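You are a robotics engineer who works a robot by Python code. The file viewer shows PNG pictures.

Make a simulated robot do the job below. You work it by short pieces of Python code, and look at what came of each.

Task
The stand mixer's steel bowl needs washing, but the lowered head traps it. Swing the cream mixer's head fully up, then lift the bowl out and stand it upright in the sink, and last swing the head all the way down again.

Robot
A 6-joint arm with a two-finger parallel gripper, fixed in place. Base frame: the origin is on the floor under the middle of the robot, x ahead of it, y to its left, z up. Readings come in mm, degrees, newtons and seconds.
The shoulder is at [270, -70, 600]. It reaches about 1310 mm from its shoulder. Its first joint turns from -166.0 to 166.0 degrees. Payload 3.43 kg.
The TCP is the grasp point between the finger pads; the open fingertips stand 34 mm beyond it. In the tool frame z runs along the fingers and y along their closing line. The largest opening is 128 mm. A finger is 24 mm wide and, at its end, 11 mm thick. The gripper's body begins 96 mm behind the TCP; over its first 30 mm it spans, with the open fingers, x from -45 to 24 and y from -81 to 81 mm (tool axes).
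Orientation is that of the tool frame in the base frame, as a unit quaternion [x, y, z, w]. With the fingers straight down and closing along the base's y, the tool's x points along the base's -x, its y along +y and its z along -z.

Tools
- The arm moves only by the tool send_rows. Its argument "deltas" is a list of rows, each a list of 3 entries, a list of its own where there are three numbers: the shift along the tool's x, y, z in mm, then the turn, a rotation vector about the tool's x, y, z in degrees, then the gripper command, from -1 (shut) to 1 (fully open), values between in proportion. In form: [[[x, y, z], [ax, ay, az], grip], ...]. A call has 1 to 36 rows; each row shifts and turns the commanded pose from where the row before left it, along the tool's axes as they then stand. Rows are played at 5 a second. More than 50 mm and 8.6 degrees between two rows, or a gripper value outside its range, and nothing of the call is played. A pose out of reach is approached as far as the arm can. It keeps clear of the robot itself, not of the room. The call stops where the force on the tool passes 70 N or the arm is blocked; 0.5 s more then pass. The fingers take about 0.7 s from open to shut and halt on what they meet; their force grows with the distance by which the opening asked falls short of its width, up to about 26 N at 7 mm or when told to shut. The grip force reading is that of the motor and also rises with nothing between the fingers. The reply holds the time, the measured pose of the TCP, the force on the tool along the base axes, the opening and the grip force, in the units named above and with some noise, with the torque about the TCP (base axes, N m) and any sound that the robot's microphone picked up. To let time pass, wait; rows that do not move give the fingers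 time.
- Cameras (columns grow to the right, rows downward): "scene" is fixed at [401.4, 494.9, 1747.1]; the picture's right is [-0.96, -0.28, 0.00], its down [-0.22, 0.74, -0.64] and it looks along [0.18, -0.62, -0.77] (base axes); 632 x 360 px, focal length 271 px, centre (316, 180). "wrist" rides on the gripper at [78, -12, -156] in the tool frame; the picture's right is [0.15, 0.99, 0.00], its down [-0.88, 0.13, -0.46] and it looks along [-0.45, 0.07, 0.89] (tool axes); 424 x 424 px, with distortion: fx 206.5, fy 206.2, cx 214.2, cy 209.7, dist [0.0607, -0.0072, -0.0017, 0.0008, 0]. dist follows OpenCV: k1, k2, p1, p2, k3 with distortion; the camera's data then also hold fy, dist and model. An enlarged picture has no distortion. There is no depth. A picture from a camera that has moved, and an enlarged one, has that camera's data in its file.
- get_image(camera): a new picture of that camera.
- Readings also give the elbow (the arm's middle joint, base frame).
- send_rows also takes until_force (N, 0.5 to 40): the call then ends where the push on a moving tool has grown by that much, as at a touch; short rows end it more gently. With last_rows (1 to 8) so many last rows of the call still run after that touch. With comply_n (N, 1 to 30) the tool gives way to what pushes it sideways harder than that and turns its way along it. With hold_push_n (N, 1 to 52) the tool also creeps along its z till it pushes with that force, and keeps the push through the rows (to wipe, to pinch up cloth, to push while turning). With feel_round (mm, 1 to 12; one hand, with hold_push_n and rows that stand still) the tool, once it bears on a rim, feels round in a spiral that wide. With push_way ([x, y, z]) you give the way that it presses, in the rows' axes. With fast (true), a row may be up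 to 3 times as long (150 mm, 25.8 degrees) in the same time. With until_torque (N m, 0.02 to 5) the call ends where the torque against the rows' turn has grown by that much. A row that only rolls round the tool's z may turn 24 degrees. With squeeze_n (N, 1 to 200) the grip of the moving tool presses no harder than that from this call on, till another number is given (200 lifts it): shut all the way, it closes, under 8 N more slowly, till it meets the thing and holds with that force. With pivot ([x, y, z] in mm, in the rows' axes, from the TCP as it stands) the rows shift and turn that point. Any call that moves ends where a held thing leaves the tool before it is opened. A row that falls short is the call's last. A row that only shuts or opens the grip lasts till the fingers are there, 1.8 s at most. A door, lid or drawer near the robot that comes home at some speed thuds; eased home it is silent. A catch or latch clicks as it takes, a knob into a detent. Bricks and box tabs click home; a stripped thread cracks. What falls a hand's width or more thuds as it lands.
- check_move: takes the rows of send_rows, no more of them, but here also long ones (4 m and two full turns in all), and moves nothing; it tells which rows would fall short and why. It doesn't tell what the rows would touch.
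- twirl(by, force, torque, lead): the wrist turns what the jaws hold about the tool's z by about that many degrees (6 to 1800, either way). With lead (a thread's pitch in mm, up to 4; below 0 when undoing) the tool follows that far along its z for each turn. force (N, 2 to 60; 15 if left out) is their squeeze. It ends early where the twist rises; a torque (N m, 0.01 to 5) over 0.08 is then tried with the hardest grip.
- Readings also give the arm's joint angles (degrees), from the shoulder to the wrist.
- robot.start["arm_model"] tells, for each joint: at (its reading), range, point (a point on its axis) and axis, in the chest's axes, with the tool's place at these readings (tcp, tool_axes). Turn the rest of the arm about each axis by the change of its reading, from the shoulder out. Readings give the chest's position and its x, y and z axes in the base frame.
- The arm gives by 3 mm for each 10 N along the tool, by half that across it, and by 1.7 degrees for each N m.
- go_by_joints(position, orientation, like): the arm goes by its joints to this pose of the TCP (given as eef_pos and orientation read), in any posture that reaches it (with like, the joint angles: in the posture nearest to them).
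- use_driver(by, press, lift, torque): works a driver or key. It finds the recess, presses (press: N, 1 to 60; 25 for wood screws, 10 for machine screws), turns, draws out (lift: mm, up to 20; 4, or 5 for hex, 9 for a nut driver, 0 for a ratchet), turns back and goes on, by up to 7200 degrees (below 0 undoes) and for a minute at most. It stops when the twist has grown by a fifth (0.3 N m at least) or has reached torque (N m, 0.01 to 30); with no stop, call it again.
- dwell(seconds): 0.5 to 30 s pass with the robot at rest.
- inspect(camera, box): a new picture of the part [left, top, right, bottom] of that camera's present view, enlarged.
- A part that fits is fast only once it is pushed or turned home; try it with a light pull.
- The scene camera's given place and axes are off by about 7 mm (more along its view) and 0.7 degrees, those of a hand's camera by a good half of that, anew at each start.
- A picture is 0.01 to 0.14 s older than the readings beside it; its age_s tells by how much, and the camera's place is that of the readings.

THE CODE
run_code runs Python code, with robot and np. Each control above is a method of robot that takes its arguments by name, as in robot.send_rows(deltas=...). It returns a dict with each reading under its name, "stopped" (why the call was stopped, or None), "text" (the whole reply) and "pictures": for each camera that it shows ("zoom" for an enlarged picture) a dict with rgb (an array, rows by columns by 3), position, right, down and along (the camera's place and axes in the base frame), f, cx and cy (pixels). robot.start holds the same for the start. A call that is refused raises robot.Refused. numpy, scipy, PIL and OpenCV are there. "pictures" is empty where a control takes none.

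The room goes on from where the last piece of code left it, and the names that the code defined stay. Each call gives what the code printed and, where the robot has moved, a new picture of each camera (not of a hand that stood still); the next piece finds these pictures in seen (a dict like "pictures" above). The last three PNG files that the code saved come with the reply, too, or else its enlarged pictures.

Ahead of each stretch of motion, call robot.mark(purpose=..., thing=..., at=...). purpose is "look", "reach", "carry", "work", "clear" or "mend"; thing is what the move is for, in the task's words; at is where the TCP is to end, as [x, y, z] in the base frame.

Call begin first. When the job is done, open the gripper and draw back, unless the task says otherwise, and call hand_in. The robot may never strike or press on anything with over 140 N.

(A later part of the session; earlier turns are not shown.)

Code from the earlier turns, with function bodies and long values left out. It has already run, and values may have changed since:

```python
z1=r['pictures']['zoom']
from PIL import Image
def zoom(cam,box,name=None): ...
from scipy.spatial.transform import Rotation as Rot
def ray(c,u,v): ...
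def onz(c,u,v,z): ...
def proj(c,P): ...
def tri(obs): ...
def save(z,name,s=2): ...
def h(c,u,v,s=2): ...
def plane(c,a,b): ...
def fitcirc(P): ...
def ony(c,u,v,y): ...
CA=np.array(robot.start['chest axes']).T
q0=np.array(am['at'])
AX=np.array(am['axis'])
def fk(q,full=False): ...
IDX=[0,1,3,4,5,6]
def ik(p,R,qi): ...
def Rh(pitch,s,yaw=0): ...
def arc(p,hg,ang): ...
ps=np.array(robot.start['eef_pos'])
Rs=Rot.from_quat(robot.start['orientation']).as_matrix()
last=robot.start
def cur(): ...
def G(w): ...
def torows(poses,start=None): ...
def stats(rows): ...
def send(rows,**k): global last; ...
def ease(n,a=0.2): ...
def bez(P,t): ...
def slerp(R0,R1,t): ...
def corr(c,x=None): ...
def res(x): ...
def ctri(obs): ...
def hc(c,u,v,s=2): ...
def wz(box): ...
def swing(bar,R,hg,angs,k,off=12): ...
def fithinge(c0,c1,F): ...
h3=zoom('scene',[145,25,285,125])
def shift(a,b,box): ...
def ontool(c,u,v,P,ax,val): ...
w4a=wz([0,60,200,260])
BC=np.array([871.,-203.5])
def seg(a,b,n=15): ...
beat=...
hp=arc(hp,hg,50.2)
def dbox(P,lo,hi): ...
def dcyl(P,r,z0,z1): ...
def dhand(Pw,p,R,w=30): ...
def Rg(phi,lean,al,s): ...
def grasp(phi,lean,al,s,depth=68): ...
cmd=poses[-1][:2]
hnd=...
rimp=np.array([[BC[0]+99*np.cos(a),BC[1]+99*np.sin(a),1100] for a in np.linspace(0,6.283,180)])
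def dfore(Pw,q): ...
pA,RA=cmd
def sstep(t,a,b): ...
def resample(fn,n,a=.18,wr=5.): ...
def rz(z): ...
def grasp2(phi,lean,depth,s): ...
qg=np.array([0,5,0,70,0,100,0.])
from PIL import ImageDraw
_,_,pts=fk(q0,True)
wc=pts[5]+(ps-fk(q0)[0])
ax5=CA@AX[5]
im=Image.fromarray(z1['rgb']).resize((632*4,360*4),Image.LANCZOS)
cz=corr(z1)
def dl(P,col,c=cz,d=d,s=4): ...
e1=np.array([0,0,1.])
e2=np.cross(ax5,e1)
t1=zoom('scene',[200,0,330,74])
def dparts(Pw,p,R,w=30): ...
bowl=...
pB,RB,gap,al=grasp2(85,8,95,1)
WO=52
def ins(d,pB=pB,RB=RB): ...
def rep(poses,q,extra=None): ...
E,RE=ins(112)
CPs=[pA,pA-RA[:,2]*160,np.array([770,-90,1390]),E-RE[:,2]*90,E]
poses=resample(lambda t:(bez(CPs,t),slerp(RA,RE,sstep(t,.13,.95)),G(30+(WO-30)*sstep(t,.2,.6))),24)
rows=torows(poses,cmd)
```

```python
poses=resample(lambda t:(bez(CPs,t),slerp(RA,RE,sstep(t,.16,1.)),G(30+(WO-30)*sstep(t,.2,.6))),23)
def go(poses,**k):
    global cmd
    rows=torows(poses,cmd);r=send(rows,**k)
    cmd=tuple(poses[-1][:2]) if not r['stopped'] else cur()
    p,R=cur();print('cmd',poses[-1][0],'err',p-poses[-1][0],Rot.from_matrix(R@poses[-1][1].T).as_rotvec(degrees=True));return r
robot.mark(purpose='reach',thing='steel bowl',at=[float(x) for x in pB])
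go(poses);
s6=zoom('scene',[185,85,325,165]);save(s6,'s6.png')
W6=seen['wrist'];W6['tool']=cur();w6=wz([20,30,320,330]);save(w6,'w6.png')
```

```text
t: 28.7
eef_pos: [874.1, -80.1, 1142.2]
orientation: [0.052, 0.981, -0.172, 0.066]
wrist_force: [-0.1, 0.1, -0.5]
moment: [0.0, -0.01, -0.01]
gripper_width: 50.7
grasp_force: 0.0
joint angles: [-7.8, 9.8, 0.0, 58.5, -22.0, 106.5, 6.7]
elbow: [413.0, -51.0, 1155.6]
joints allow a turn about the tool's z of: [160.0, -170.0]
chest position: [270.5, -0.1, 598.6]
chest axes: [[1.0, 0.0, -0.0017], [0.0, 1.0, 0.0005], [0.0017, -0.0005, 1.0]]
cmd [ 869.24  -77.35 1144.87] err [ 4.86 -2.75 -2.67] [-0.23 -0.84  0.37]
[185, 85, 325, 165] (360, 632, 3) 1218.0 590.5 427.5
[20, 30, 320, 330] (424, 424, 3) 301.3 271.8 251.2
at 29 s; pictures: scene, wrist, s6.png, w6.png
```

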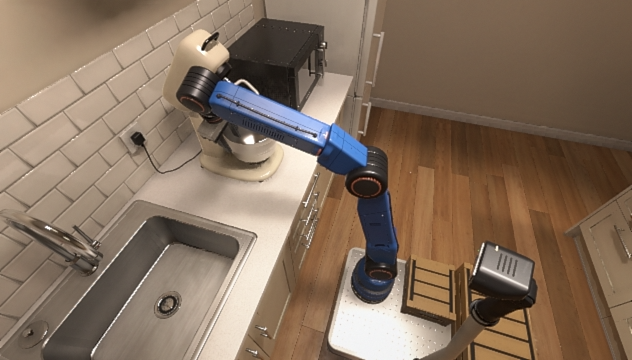

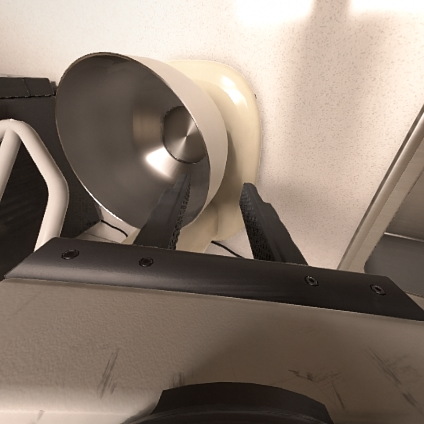

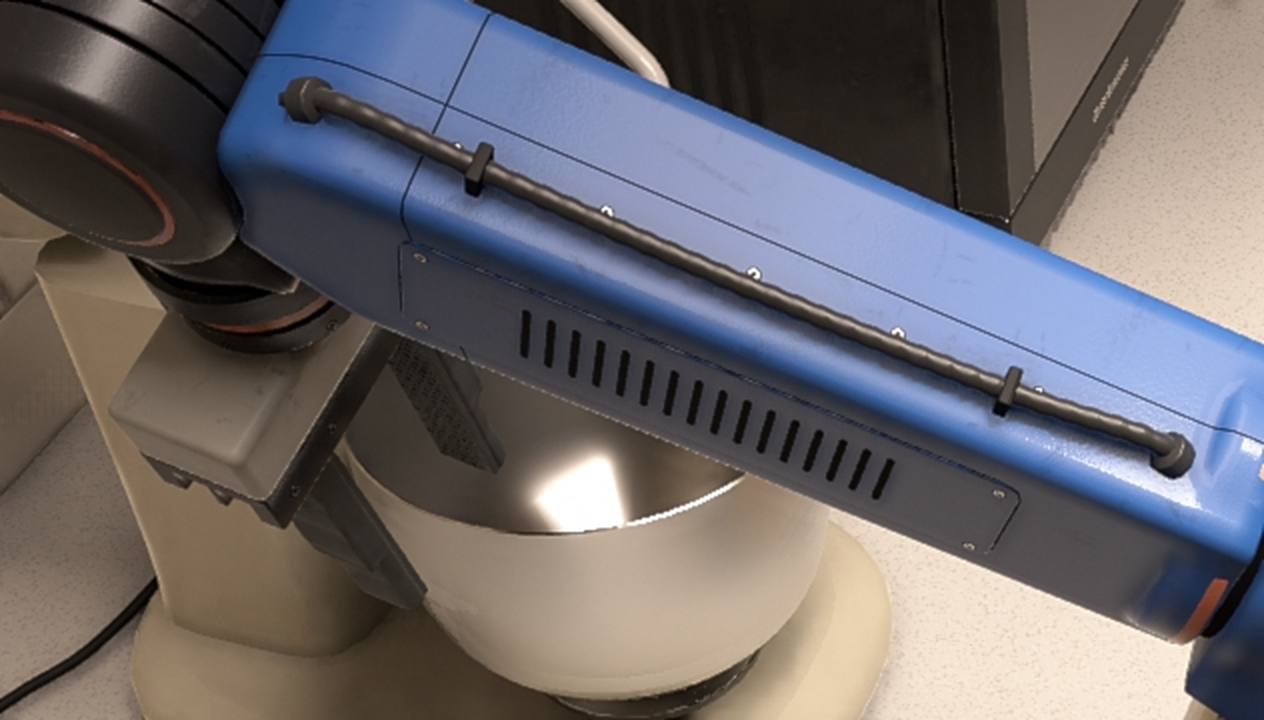

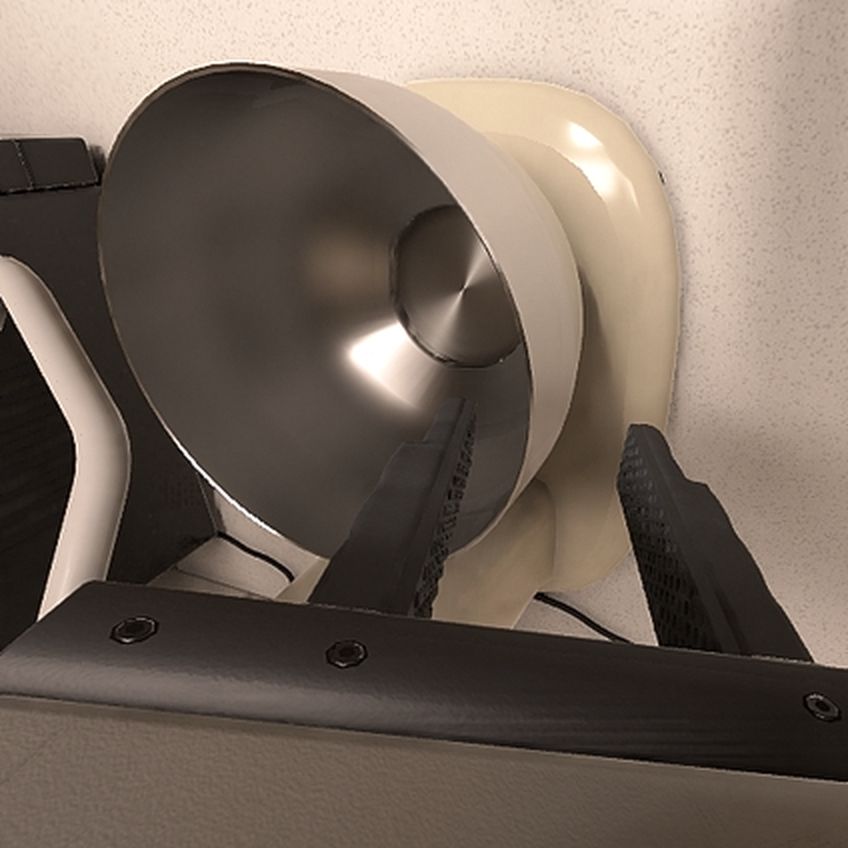

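```python
cmd=cur()
rim6=[(240,64),(170,85),(120,140),(99,220),(108,310),(145,400),(200,470),(270,530),(320,85),(390,130),(450,195),(495,270),(522,350),(528,430),(510,500),(470,545)]
for z in(1095,1100,1105): print(z,fitcirc([onz(*hc(w6,*q),z) for q in rim6]))
for z in(945,955,965): print('bottom centre',onz(*hc(w6,464,287),z),fitcirc([onz(*hc(w6,*q),z) for q in[(445,207),(405,235),(391,280),(405,330),(450,362),(510,355)]]))
im=Image.fromarray(w6['rgb']).resize((848,848),Image.LANCZOS);d=ImageDraw.Draw(im)
for P,col in((beat,'red'),(rimp,'lime')):
    for u,v in (proj(corr(w6),P)+.5)*2: d.ellipse([u-1.5,v-1.5,u+1.5,v+1.5],fill=col)
im.save('ov.png')
```

```text
1095 (array([ 874.29, -204.81]), np.float64(101.2), np.float64(0.73))
1100 (array([ 871.82, -200.15]), np.float64(98.5), np.float64(0.72))
1105 (array([ 869.35, -195.48]), np.float64(95.8), np.float64(0.7))
bottom centre [ 874.13 -205.57  945.  ] (array([ 878.67, -209.67]), np.float64(47.3), np.float64(1.33))
bottom centre [ 871.38 -200.37  955.  ] (array([ 875.79, -204.34]), np.float64(45.9), np.float64(1.29))
bottom centre [ 868.64 -195.16  965.  ] (array([ 872.92, -199.01]), np.float64(44.5), np.float64(1.25))
at 29 s; pictures: ov.png
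```

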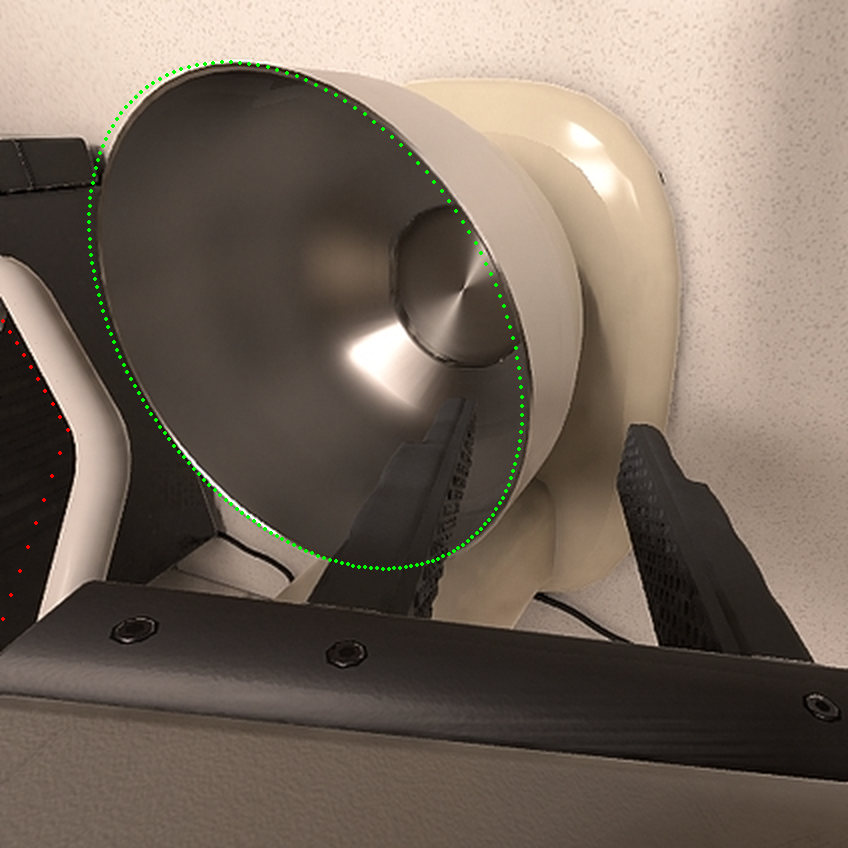

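```python
print(ctri([h(w6,103,435),h(h3,850,606)]))
n1,e1=plane(corr(w6),(97,480),(78,575));n2,e2=plane(corr(h3),(830,592),(750,535));n3,e3=plane(corr(w4a),(0,168),(100,178))
for x in(840,860,880): print(np.linalg.solve(np.array([n1,n2,[1,0,0]]),[e1,e2,x]),np.linalg.solve(np.array([n3,n2,[1,0,0]]),[e3,e2,x]))
dy=np.array([.5,2.5,0]);BC=BC+dy[:2];bowl=bowl+dy;rimp=rimp+dy;hp=hp+dy;beat=beat+[0,5,0]
pB,RB,gap,al=grasp2(85,8,96,1)
poses=resample(lambda t:(*ins(108*(1-t),pB,RB),G(WO-12*sstep(t,.7,1))),10,.3)
rep(poses,np.array(last['joint angles']));print(stats(torows(poses,cmd)))
```

```text
(array([ 853.26, -179.  , 1194.83]), [1.4, 1.4])
[ 840.   -182.17 1181.82] [ 840.   -146.94 1227.1 ]
[ 860.   -182.99 1194.46] [ 860.   -147.16 1240.51]
[ 880.   -183.81 1207.1 ] [ 880.   -147.39 1253.92]
[ 870.  -78. 1137.] [ -8.  10.  59. -22. 107.   7.] 0.0 beat 38 head 70 hnd 127 bowl 14 fore 107
[ 871.  -81. 1128.] [ -7.   9.  61. -22. 105.   7.] 0.0 beat 35 head 72 hnd 126 bowl 11 fore 103
[ 873.  -86. 1113.] [ -7.   9.  64. -21. 103.   8.] 0.0 beat 32 head 74 hnd 125 bowl 11 fore 97
[ 875.  -93. 1095.] [ -6.   8.  67. -20. 101.   8.] 0.0 beat 27 head 75 hnd 122 bowl 11 fore 89
[ 877.  -98. 1078.] [ -5.   7.  69. -18.  98.   7.] 0.0 beat 24 head 67 hnd 115 bowl 11 fore 80
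[ 878. -101. 1065.] [ -3.   7.  71. -15.  96.   7.] 0.0 beat 19 head 56 hnd 108 bowl 10 fore 71
[ 880. -104. 1052.] [ -2.   7.  73. -12.  94.   6.] 0.0 beat 13 head 45 hnd 102 bowl 10 fore 61
[ 880. -107. 1044.] [-0.  6. 74. -9. 93.  5.] 0.0 beat 17 head 38 hnd 98 bowl 11 fore 49
[ 881. -108. 1039.] [ 0.  6. 75. -8. 92.  4.] 0.0 beat 19 head 36 hnd 96 bowl 13 fore 40
[ 881. -108. 1037.] [ 1.  6. 75. -7. 92.  4.] 0.0 beat 16 head 36 hnd 96 bowl 13 fore 37
(10, np.float64(19.235052638347522), np.float64(3.006))
at 29 s; pictures: none, as the robot has not moved
```

```python
beat=beat+[0,2,0]
def ins(d,pB,RB):
    Xr=pB-RB[:,2]*((1100-pB[2])/-RB[2,2])
    u=min(1,d/60);e=13*(1-(1-u)**2);v=min(1,d/28);off=10*(1-(1-v)**2)
    R=RB@Rot.from_euler('x',e,degrees=True).as_matrix()
    return Xr+RB[:,1]*off+R[:,2]*(np.linalg.norm(pB-Xr)-d),R
poses=resample(lambda t:(*ins(108*(1-t),pB,RB),G(WO)),11,.3)
poses[-1]=(*poses[-1][:2],G(32));poses[-2]=(*poses[-2][:2],G(42))
rep(poses,np.array(last['joint angles']))
robot.mark(purpose='reach',thing='steel bowl',at=[float(x) for x in pB])
go(poses);
s7=zoom('scene',[185,95,325,175]);save(s7,'s7.png')
w7=wz([20,30,320,330]);save(w7,'w7.png')
```

```text
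[ 871.  -76. 1137.] [ -8.  10.  59. -22. 107.   7.] 0.0 beat 38 head 71 hnd 128 bowl 14 fore 108
[ 871.  -79. 1130.] [ -8.  10.  61. -22. 106.   7.] 0.0 beat 35 head 72 hnd 127 bowl 10 fore 105
[ 873.  -84. 1117.] [ -7.   9.  63. -21. 104.   8.] 0.0 beat 32 head 74 hnd 126 bowl 10 fore 99
[ 874.  -90. 1100.] [ -6.   8.  66. -21. 101.   8.] 0.0 beat 28 head 76 hnd 125 bowl 10 fore 94
[ 876.  -96. 1083.] [ -6.   8.  69. -20.  99.   8.] 0.0 beat 26 head 75 hnd 122 bowl 10 fore 88
[ 878. -100. 1069.] [ -4.   7.  71. -18.  97.   8.] 0.0 beat 23 head 66 hnd 116 bowl 10 fore 80
[ 879. -102. 1057.] [ -3.   7.  72. -15.  95.   7.] 0.0 beat 17 head 55 hnd 109 bowl 10 fore 71
[ 880. -105. 1048.] [ -2.   7.  74. -12.  94.   6.] 0.0 beat 14 head 45 hnd 102 bowl 13 fore 58
[ 881. -107. 1042.] [-0.  6. 74. -9. 93.  5.] 0.0 beat 18 head 38 hnd 98 bowl 16 fore 45
[ 881. -108. 1038.] [ 0.  6. 75. -8. 92.  4.] 0.0 beat 17 head 36 hnd 97 bowl 13 fore 38
[ 881. -108. 1037.] [ 1.  6. 75. -7. 92.  4.] 0.0 beat 14 head 36 hnd 96 bowl 9 fore 35
t: 31.4
eef_pos: [878.9, -109.6, 1036.0]
orientation: [0.049, 0.995, -0.061, 0.061]
wrist_force: [1.2, -0.4, 1.0]
moment: [-0.02, -0.02, -0.03]
gripper_width: 31.7
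grasp_force: 0.1
joint angles: [0.6, 6.0, 0.0, 74.8, -7.2, 92.4, 4.3]
elbow: [375.7, -72.9, 1168.2]
joints allow a turn about the tool's z of: [160.0, -170.0]
chest position: [270.5, -0.3, 598.6]
chest axes: [[1.0, 0.0, -0.0017], [0.0, 1.0, 0.0007], [0.0017, -0.0007, 1.0]]
cmd [ 881.22 -108.43 1036.96] err [-2.32 -1.17 -0.96] [-0.11  0.31 -0.23]
[185, 95, 325, 175] (360, 632, 3) 1218.0 590.5 382.5
[20, 30, 320, 330] (424, 424, 3) 301.3 271.8 251.2
at 31 s; pictures: scene, wrist, s7.png, w7.png
```

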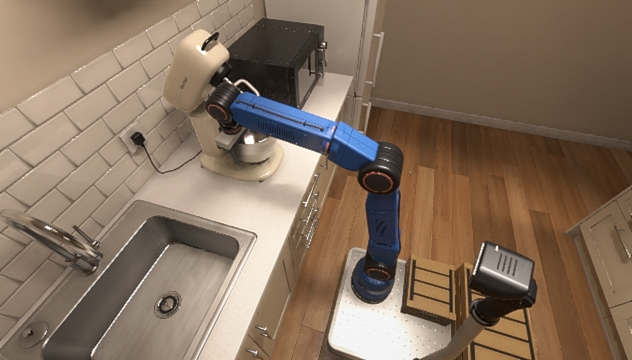

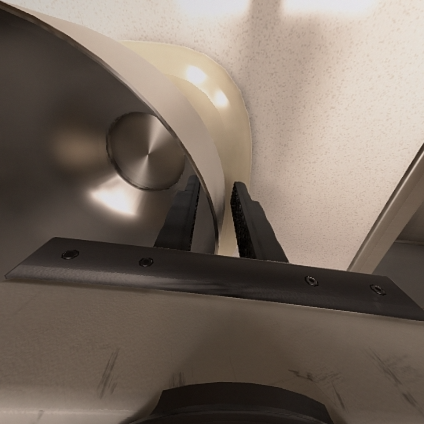

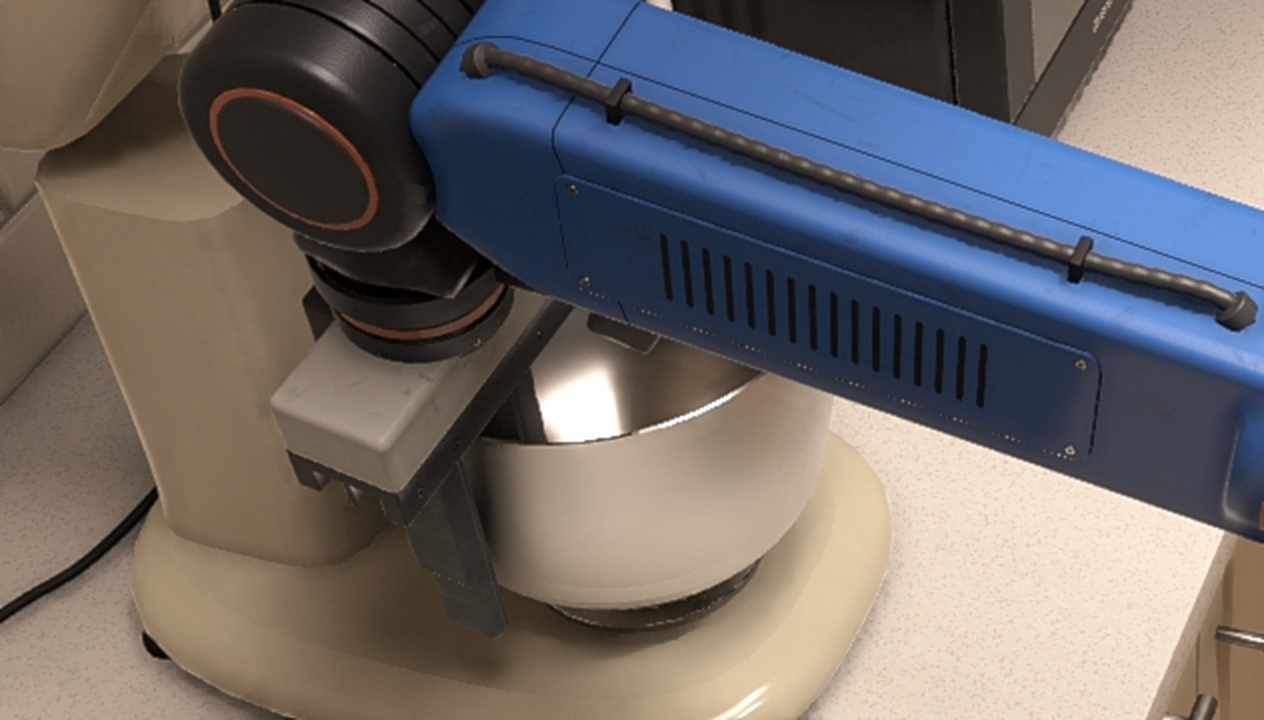

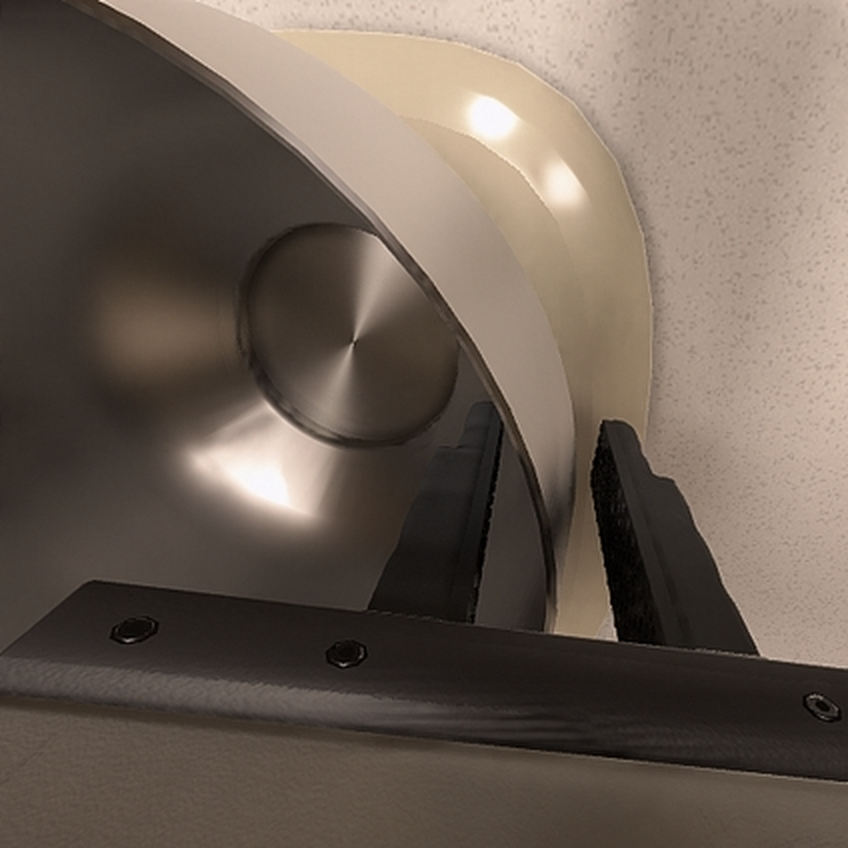

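```python
P7=cur();print('bottom centre',ctri([h(w7,354,342),h(w6,464,287)]))
send([[[0,0,0],[0,0,0],-1]]);PGR=cur()
w8=wz([20,30,320,330]);save(w8,'w8.png')
F0=np.r_[BC,945.]
def hold(F,tilt=0,yaw=0):
    Q=Rot.from_euler('z',yaw,degrees=True).as_matrix()@Rot.from_euler('x',-tilt,degrees=True).as_matrix()
    return np.array(F)+Q@(pB-F0),Q@RB,-1
poses=[hold(F0+[0,0,z],t) for z,t in((3,0),(7,.5),(11,1.4),(15,2.4),(19,3.4),(22,4.2))]
print([round(dparts(beat,p,R,10).min()-4.5) for p,R,g in poses])
if 3<last['gripper_width']<16 and np.linalg.norm(last['wrist_force'])<15:
    robot.mark(purpose='carry',thing='steel bowl (to the sink)',at=[float(x) for x in hold([912,303,727],0,12)[0]])
    go(poses,until_force=22)
    w9=wz([20,30,320,330]);save(w9,'w9.png')
    s9=zoom('scene',[190,125,295,185]);save(s9,'s9.png')
```

```text
bottom centre (array([ 868.52, -194.99,  964.51]), [0.4, 0.4])
t: 32.4
eef_pos: [878.6, -109.4, 1035.9]
orientation: [0.05, 0.995, -0.062, 0.062]
wrist_force: [-0.7, -1.3, -1.1]
mean force: [-0.26, 0.0, 0.05]
moment: [0.23, -0.03, 0.01]
gripper_width: 11.0
grasp_force: 25.9
joint angles: [0.5, 5.9, 0.0, 74.9, -7.3, 92.3, 4.4]
elbow: [375.7, -72.9, 1168.2]
joints allow a turn about the tool's z of: [160.0, -170.0]
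chest position: [270.5, -0.3, 598.7]
chest axes: [[1.0, 0.0, -0.0016], [0.0, 1.0, 0.0008], [0.0016, -0.0008, 1.0]]
[20, 30, 320, 330] (424, 424, 3) 301.3 271.8 251.2
[16, 16, 14, 13, 12, 13]
t: 34.1
eef_pos: [879.2, -100.4, 1050.8]
orientation: [0.046, 0.992, -0.095, 0.063]
wrist_force: [0.1, -0.5, -5.8]
moment: [0.58, -0.05, 0.03]
gripper_width: 11.0
grasp_force: 26.2
joint angles: [-1.8, 6.4, 0.0, 72.9, -11.5, 94.1, 5.7]
elbow: [377.4, -65.3, 1162.9]
joints allow a turn about the tool's z of: [160.0, -170.0]
chest position: [270.6, -0.3, 598.6]
chest axes: [[1.0, -0.0001, -0.0019], [0.0001, 1.0, 0.0007], [0.0019, -0.0007, 1.0]]
cmd [ 881.22 -101.94 1051.94] err [-2.02  1.54 -1.14] [ 0.16  0.26 -0.15]
[20, 30, 320, 330] (424, 424, 3) 301.3 271.8 251.2
[190, 125, 295, 185] (360, 632, 3) 1623.9 757.0 330.0
at 34 s; pictures: scene, wrist, w8.png, w9.png, s9.png
```

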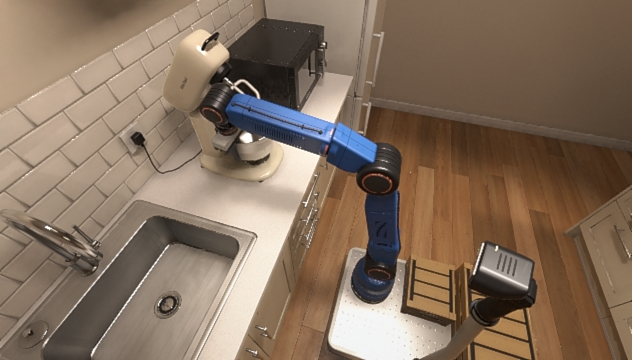

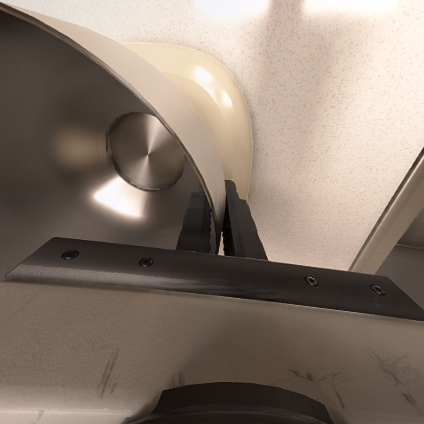

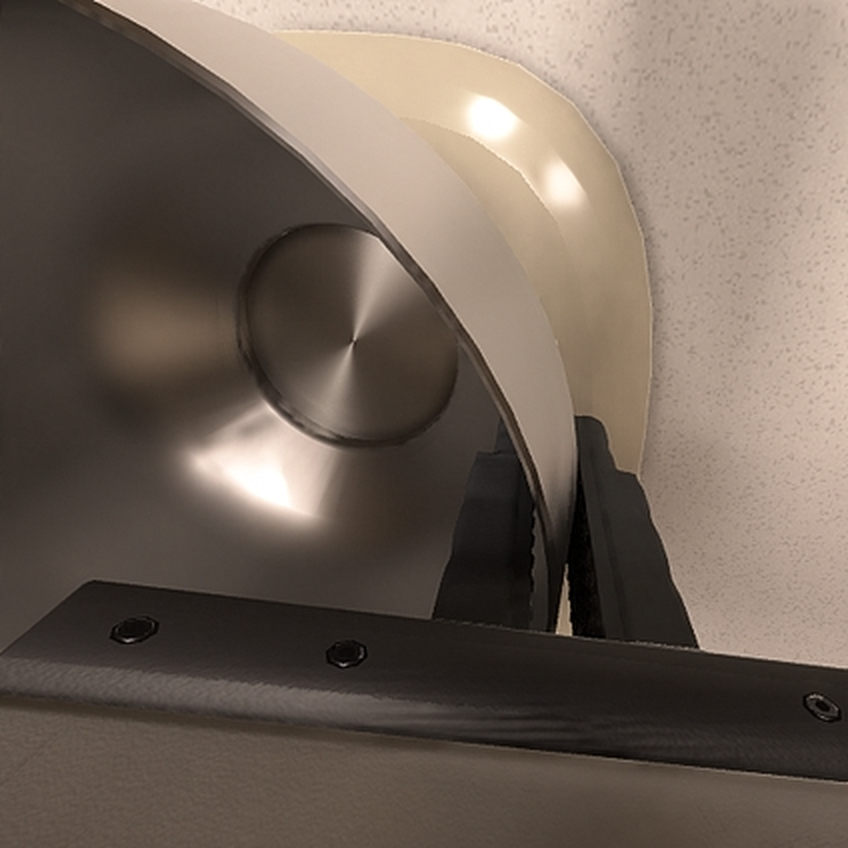

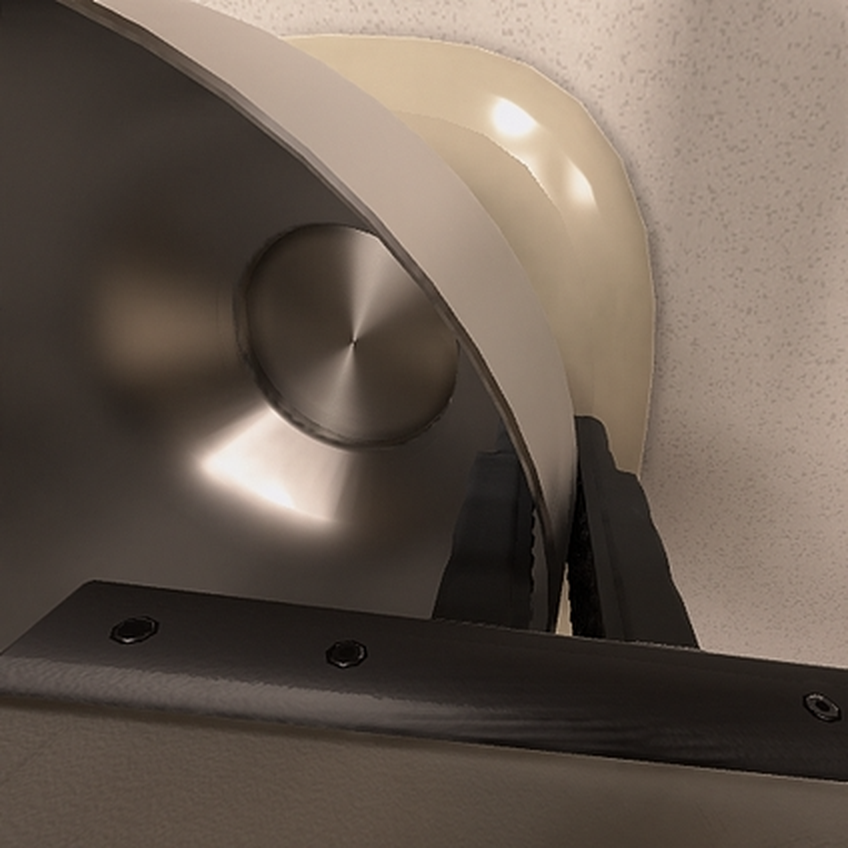

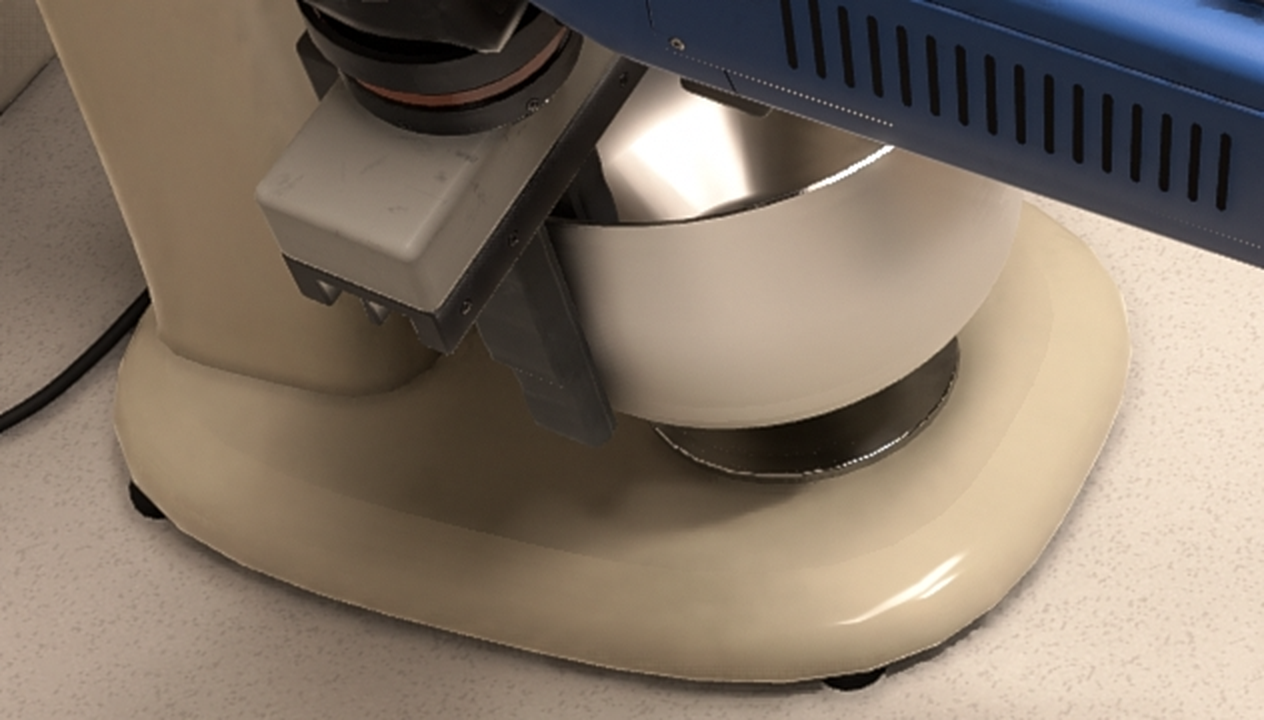

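```python
tp=zoom('scene',[0,200,140,280]);save(tp,'tp.png')
```

```text
[0, 200, 140, 280] (360, 632, 3) 1218.0 1422.0 -90.0
at 34 s; pictures: tp.png
```

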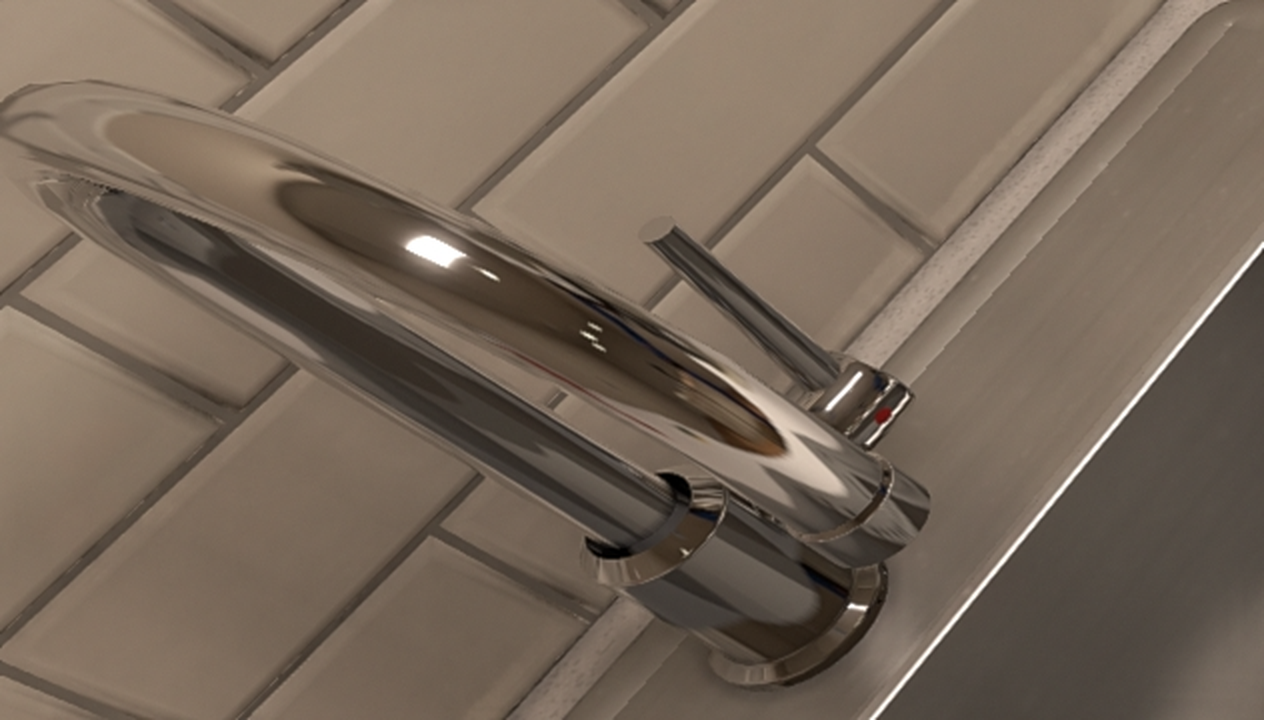

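```python
from scipy.interpolate import PchipInterpolator
def spline(W):
    W=np.array(W,float);s=np.r_[0,np.cumsum(np.linalg.norm(np.diff(W[:,:3],axis=0),axis=1))];return PchipInterpolator(s/s[-1],W)
sp=spline([[*(F0+[0,0,22]),4.2,0],[869,-150,977,4,0],[866,-40,988,2.5,5],[870,150,978,.5,16],[886,262,930,0,23],[901,294,860,0,25],[905,298,775,0,25]])
def fn(t):
    w=sp(t);return hold(w[:3],w[3],w[4])
poses=resample(fn,27,.2)
tap=np.vstack([seg([975,380,1100],[975,380,1200]),[[1081-106*np.cos(a),378,1200+106*np.sin(a)] for a in np.linspace(0,3.14,30)]])
edge=np.vstack([seg([762,144,912],[1135,144,912],80),seg([762,144,912],[762,605,912],90)])
bh=np.vstack([bowl[::7],seg([871,-339,1022],[871,-339,1082]),seg([871,-339,1020],[871,-295,1015])]);bt=(bh-pB)@RB
from scipy.spatial import cKDTree
q=np.array(last['joint angles'])
for p,R,g in poses:
    q,e=ik(p,R,q);B=cKDTree(p+bt@R.T)
    print(p.round(),q[IDX].round(),e,'hand: beat',round(dparts(beat,p,R,11).min()-4.5),'tap',round(dparts(tap,p,R,11).min()-14),'edge',round(dparts(edge,p,R,11).min()),'| bowl: beat',round(B.query(beat)[0].min()-4.5),'tap',round(B.query(tap)[0].min()-14),'edge',round(B.query(edge)[0].min()))
rows=torows(poses,cmd);print(stats(rows));print(robot.check_move(deltas=rows)['text'])
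```

```text
[ 881.  -99. 1053.] [ -2.   7.  73. -12.  94.   6.] 0.0 hand: beat 14 tap 382 edge 252 | bowl: beat 75 tap 464 edge 273
[ 881.  -91. 1054.] [ -3.   7.  73. -12.  94.   6.] 0.0 hand: beat 20 tap 374 edge 245 | bowl: beat 71 tap 456 edge 266
[ 880.  -78. 1057.] [ -4.   7.  72. -12.  95.   8.] 0.0 hand: beat 33 tap 361 edge 234 | bowl: beat 66 tap 443 edge 255
[ 879.  -58. 1061.] [ -6.   7.  71. -12.  96.   9.] 0.0 hand: beat 50 tap 343 edge 219 | bowl: beat 57 tap 424 edge 240
[ 878.  -34. 1065.] [ -8.   7.  71. -12.  97.  11.] 0.0 hand: beat 73 tap 320 edge 200 | bowl: beat 50 tap 401 edge 220
[ 875.   -5. 1070.] [-11.   7.  70. -12.  97.  13.] 0.0 hand: beat 99 tap 294 edge 180 | bowl: beat 47 tap 373 edge 198
[ 871.   23. 1073.] [-13.   8.  69. -11.  98.  14.] 0.0 hand: beat 124 tap 270 edge 163 | bowl: beat 54 tap 347 edge 178
[ 868.   52. 1076.] [-16.   8.  68. -11.  99.  14.] 0.0 hand: beat 150 tap 246 edge 148 | bowl: beat 64 tap 320 edge 158
[ 865.   81. 1076.] [-18.   9.  67. -11.  99.  15.] 0.0 hand: beat 177 tap 223 edge 136 | bowl: beat 77 tap 292 edge 138
[ 863.  109. 1076.] [-21.   9.  66. -11.  99.  16.] 0.0 hand: beat 204 tap 201 edge 128 | bowl: beat 95 tap 265 edge 117
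[ 861.  138. 1076.] [-23.  10.  65. -10. 100.  17.] 0.0 hand: beat 231 tap 180 edge 126 | bowl: beat 113 tap 237 edge 97
[ 859.  167. 1074.] [-26.  11.  64. -10. 100.  18.] 0.0 hand: beat 258 tap 161 edge 129 | bowl: beat 133 tap 210 edge 81
[ 857.  195. 1073.] [-28.  12.  63. -10. 100.  18.] 0.0 hand: beat 285 tap 140 edge 131 | bowl: beat 157 tap 183 edge 75
[ 855.  224. 1071.] [-30.  13.  62. -10. 100.  19.] 0.0 hand: beat 312 tap 122 edge 138 | bowl: beat 183 tap 156 edge 73
[ 853.  252. 1068.] [-32.  14.  60.  -9. 100.  19.] 0.0 hand: beat 339 tap 107 edge 143 | bowl: beat 211 tap 129 edge 70
[ 853.  280. 1061.] [-34.  16.  59.  -9. 100.  19.] 0.0 hand: beat 367 tap 96 edge 137 | bowl: beat 241 tap 102 edge 63
[ 854.  307. 1051.] [-36.  17.  58.  -9.  99.  19.] 0.0 hand: beat 393 tap 89 edge 130 | bowl: beat 272 tap 77 edge 60
[ 856.  332. 1037.] [-38.  19.  58.  -9.  98.  20.] 0.0 hand: beat 418 tap 82 edge 120 | bowl: beat 304 tap 53 edge 67
[ 859.  354. 1018.] [-39.  20.  59.  -9.  97.  20.] 0.0 hand: beat 441 tap 72 edge 110 | bowl: beat 335 tap 36 edge 70
[864. 370. 994.] [-39.  21.  61.  -9.  94.  20.] 0.0 hand: beat 459 tap 62 edge 100 | bowl: beat 363 tap 40 edge 61
[869. 380. 966.] [-40.  21.  63.  -9.  91.  20.] 0.0 hand: beat 474 tap 58 edge 96 | bowl: beat 388 tap 61 edge 43
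[872. 383. 936.] [-40.  21.  67.  -9.  87.  20.] 0.0 hand: beat 484 tap 58 edge 94 | bowl: beat 406 tap 89 edge 27
[873. 385. 911.] [-40.  21.  70.  -9.  84.  21.] 0.0 hand: beat 488 tap 63 edge 92 | bowl: beat 421 tap 113 edge 28
[874. 386. 892.] [-40.  21.  72.  -9.  82.  21.] 0.0 hand: beat 491 tap 71 edge 82 | bowl: beat 433 tap 132 edge 28
[875. 386. 878.] [-40.  21.  74.  -9.  81.  21.] 0.0 hand: beat 493 tap 71 edge 73 | bowl: beat 442 tap 146 edge 29
[875. 386. 870.] [-40.  21.  75.  -9.  80.  22.] 0.0 hand: beat 495 tap 71 edge 67 | bowl: beat 447 tap 154 edge 29
[875. 386. 867.] [-40.  21.  75.  -9.  79.  22.] 0.0 hand: beat 495 tap 71 edge 65 | bowl: beat 449 tap 157 edge 29
(27, np.float64(29.98011075696686), np.float64(1.798804603062823))
every row is in reach
at 34 s; pictures: scene, wrist
```

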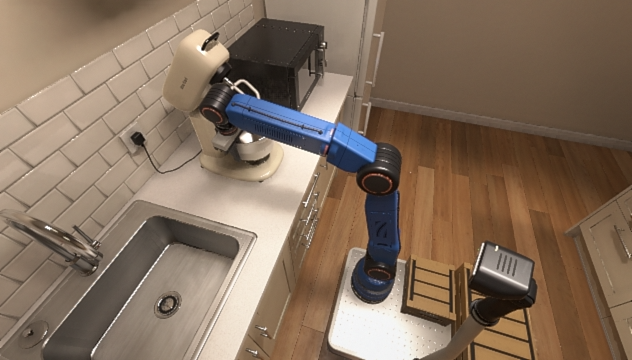

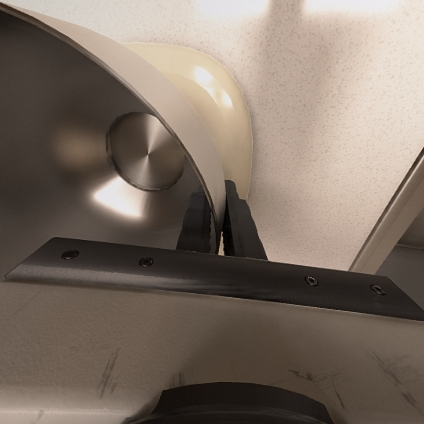

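```python
robot.mark(purpose='carry',thing='steel bowl (to the sink)',at=[float(x) for x in hold([905,298,725],0,25)[0]])
go(poses);
s10=zoom('scene',[80,190,290,330]);save(s10,'s10.png')
w10=wz([20,30,320,330]);save(w10,'w10.png')
W10=robot.get_image(camera='wrist')['pictures']['wrist'];W10['tool']=cur();save(W10,'W10.png')
```

```text
t: 40.7
eef_pos: [874.7, 386.0, 864.0]
orientation: [-0.168, 0.982, -0.046, 0.071]
wrist_force: [-0.7, 0.3, -5.2]
moment: [0.52, 0.19, -0.01]
gripper_width: 11.0
grasp_force: 25.6
joint angles: [-40.0, 20.7, 0.0, 75.1, -9.0, 79.7, 21.9]
elbow: [456.9, 87.3, 1120.5]
joints allow a turn about the tool's z of: [150.0, -190.0]
chest position: [272.2, -0.1, 599.0]
chest axes: [[1.0, 0.0, -0.002], [0.0, 1.0, -0.0007], [0.002, 0.0007, 1.0]]
cmd [874.69 386.   866.96] err [ 0.01 -0.   -2.96] [-0.23  0.44 -0.18]
[80, 190, 290, 330] (360, 632, 3) 696.0 652.9 -25.7
[20, 30, 320, 330] (424, 424, 3) 301.3 271.8 251.2
at 41 s; pictures: scene, wrist, s10.png, w10.png, W10.png
```

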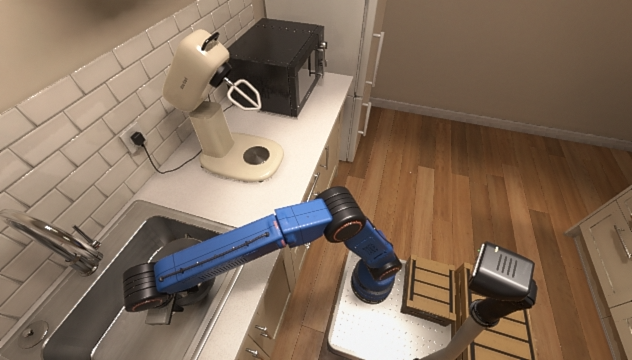

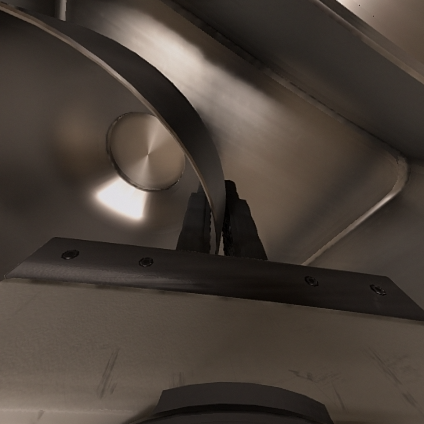

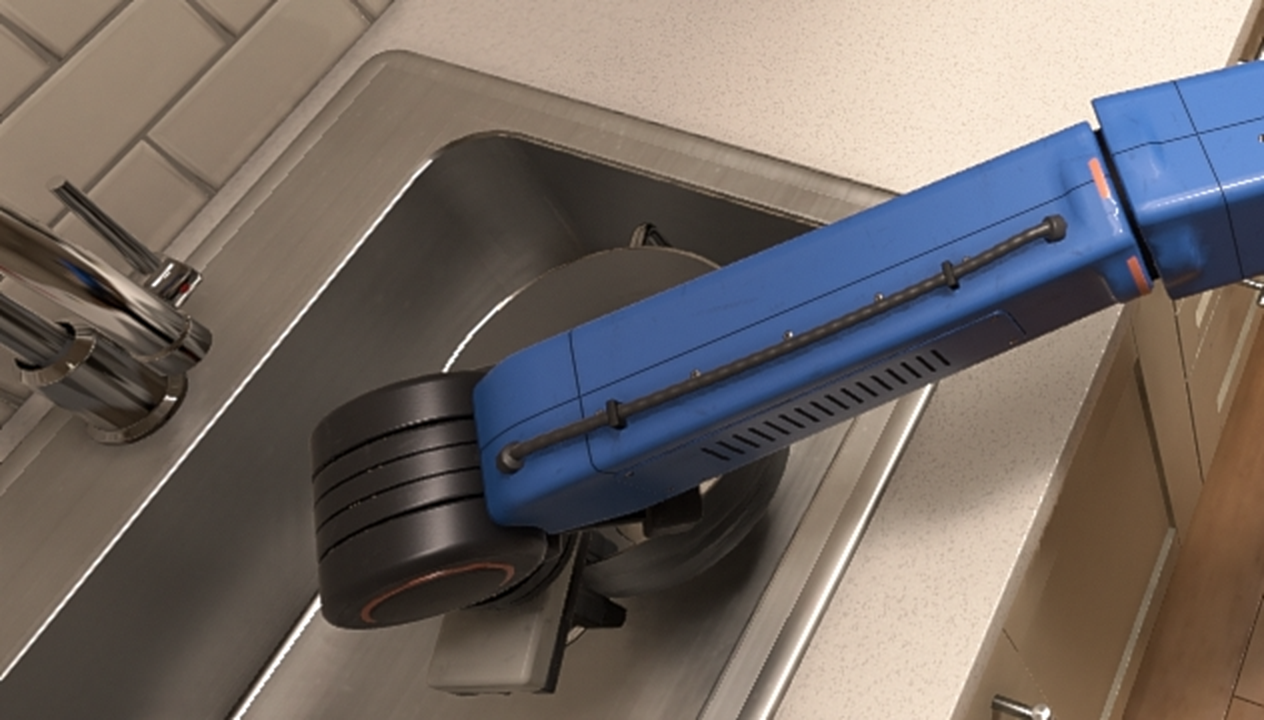

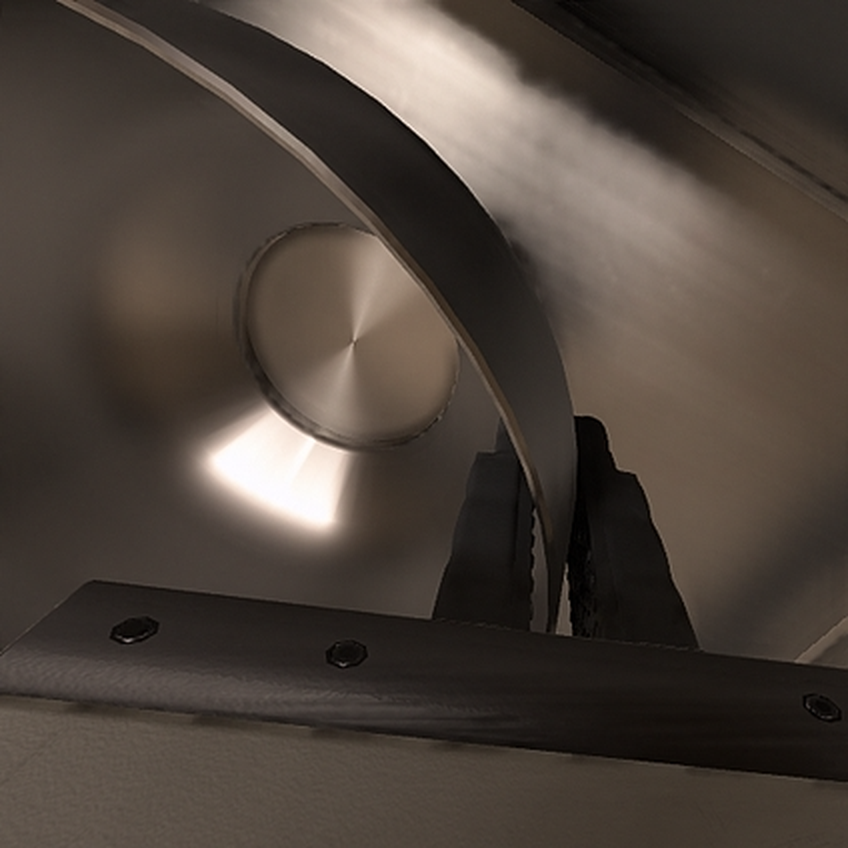

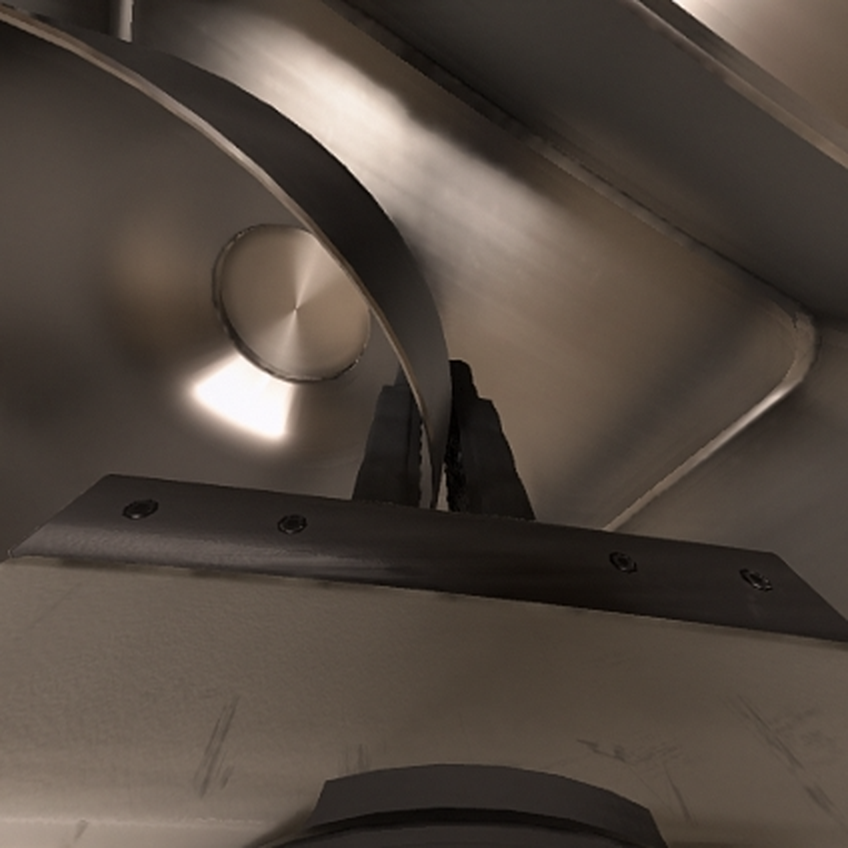

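```python
poses=[hold([905,298,775-z],0,25) for z in np.r_[np.arange(5,41,5),np.arange(43,77,3)]]
go(poses,until_force=4);
w11=wz([20,30,320,330]);save(w11,'w11.png')
```

```text
t: 43.2
eef_pos: [873.1, 386.0, 827.0]
orientation: [-0.169, 0.982, -0.047, 0.071]
wrist_force: [-0.6, 0.6, -3.8]
moment: [0.51, 0.15, 0.03]
gripper_width: 11.0
grasp_force: 26.1
joint angles: [-40.1, 20.9, 0.0, 79.4, -9.2, 75.4, 22.6]
elbow: [459.1, 87.5, 1115.8]
joints allow a turn about the tool's z of: [150.0, -190.0]
chest position: [272.1, 0.0, 599.1]
chest axes: [[1.0, 0.0, -0.0019], [0.0, 1.0, -0.0008], [0.0019, 0.0008, 1.0]]
stopped in row 10: the force on the tool changed by as much as was asked; the commanded pose now lies on the row's line, as far along as the tool got
cmd [874.69 386.   790.96] err [-1.59 -0.   36.04] [-0.35  0.42 -0.08]
[20, 30, 320, 330] (424, 424, 3) 301.3 271.8 251.2
at 43 s; pictures: scene, wrist, w11.png
```

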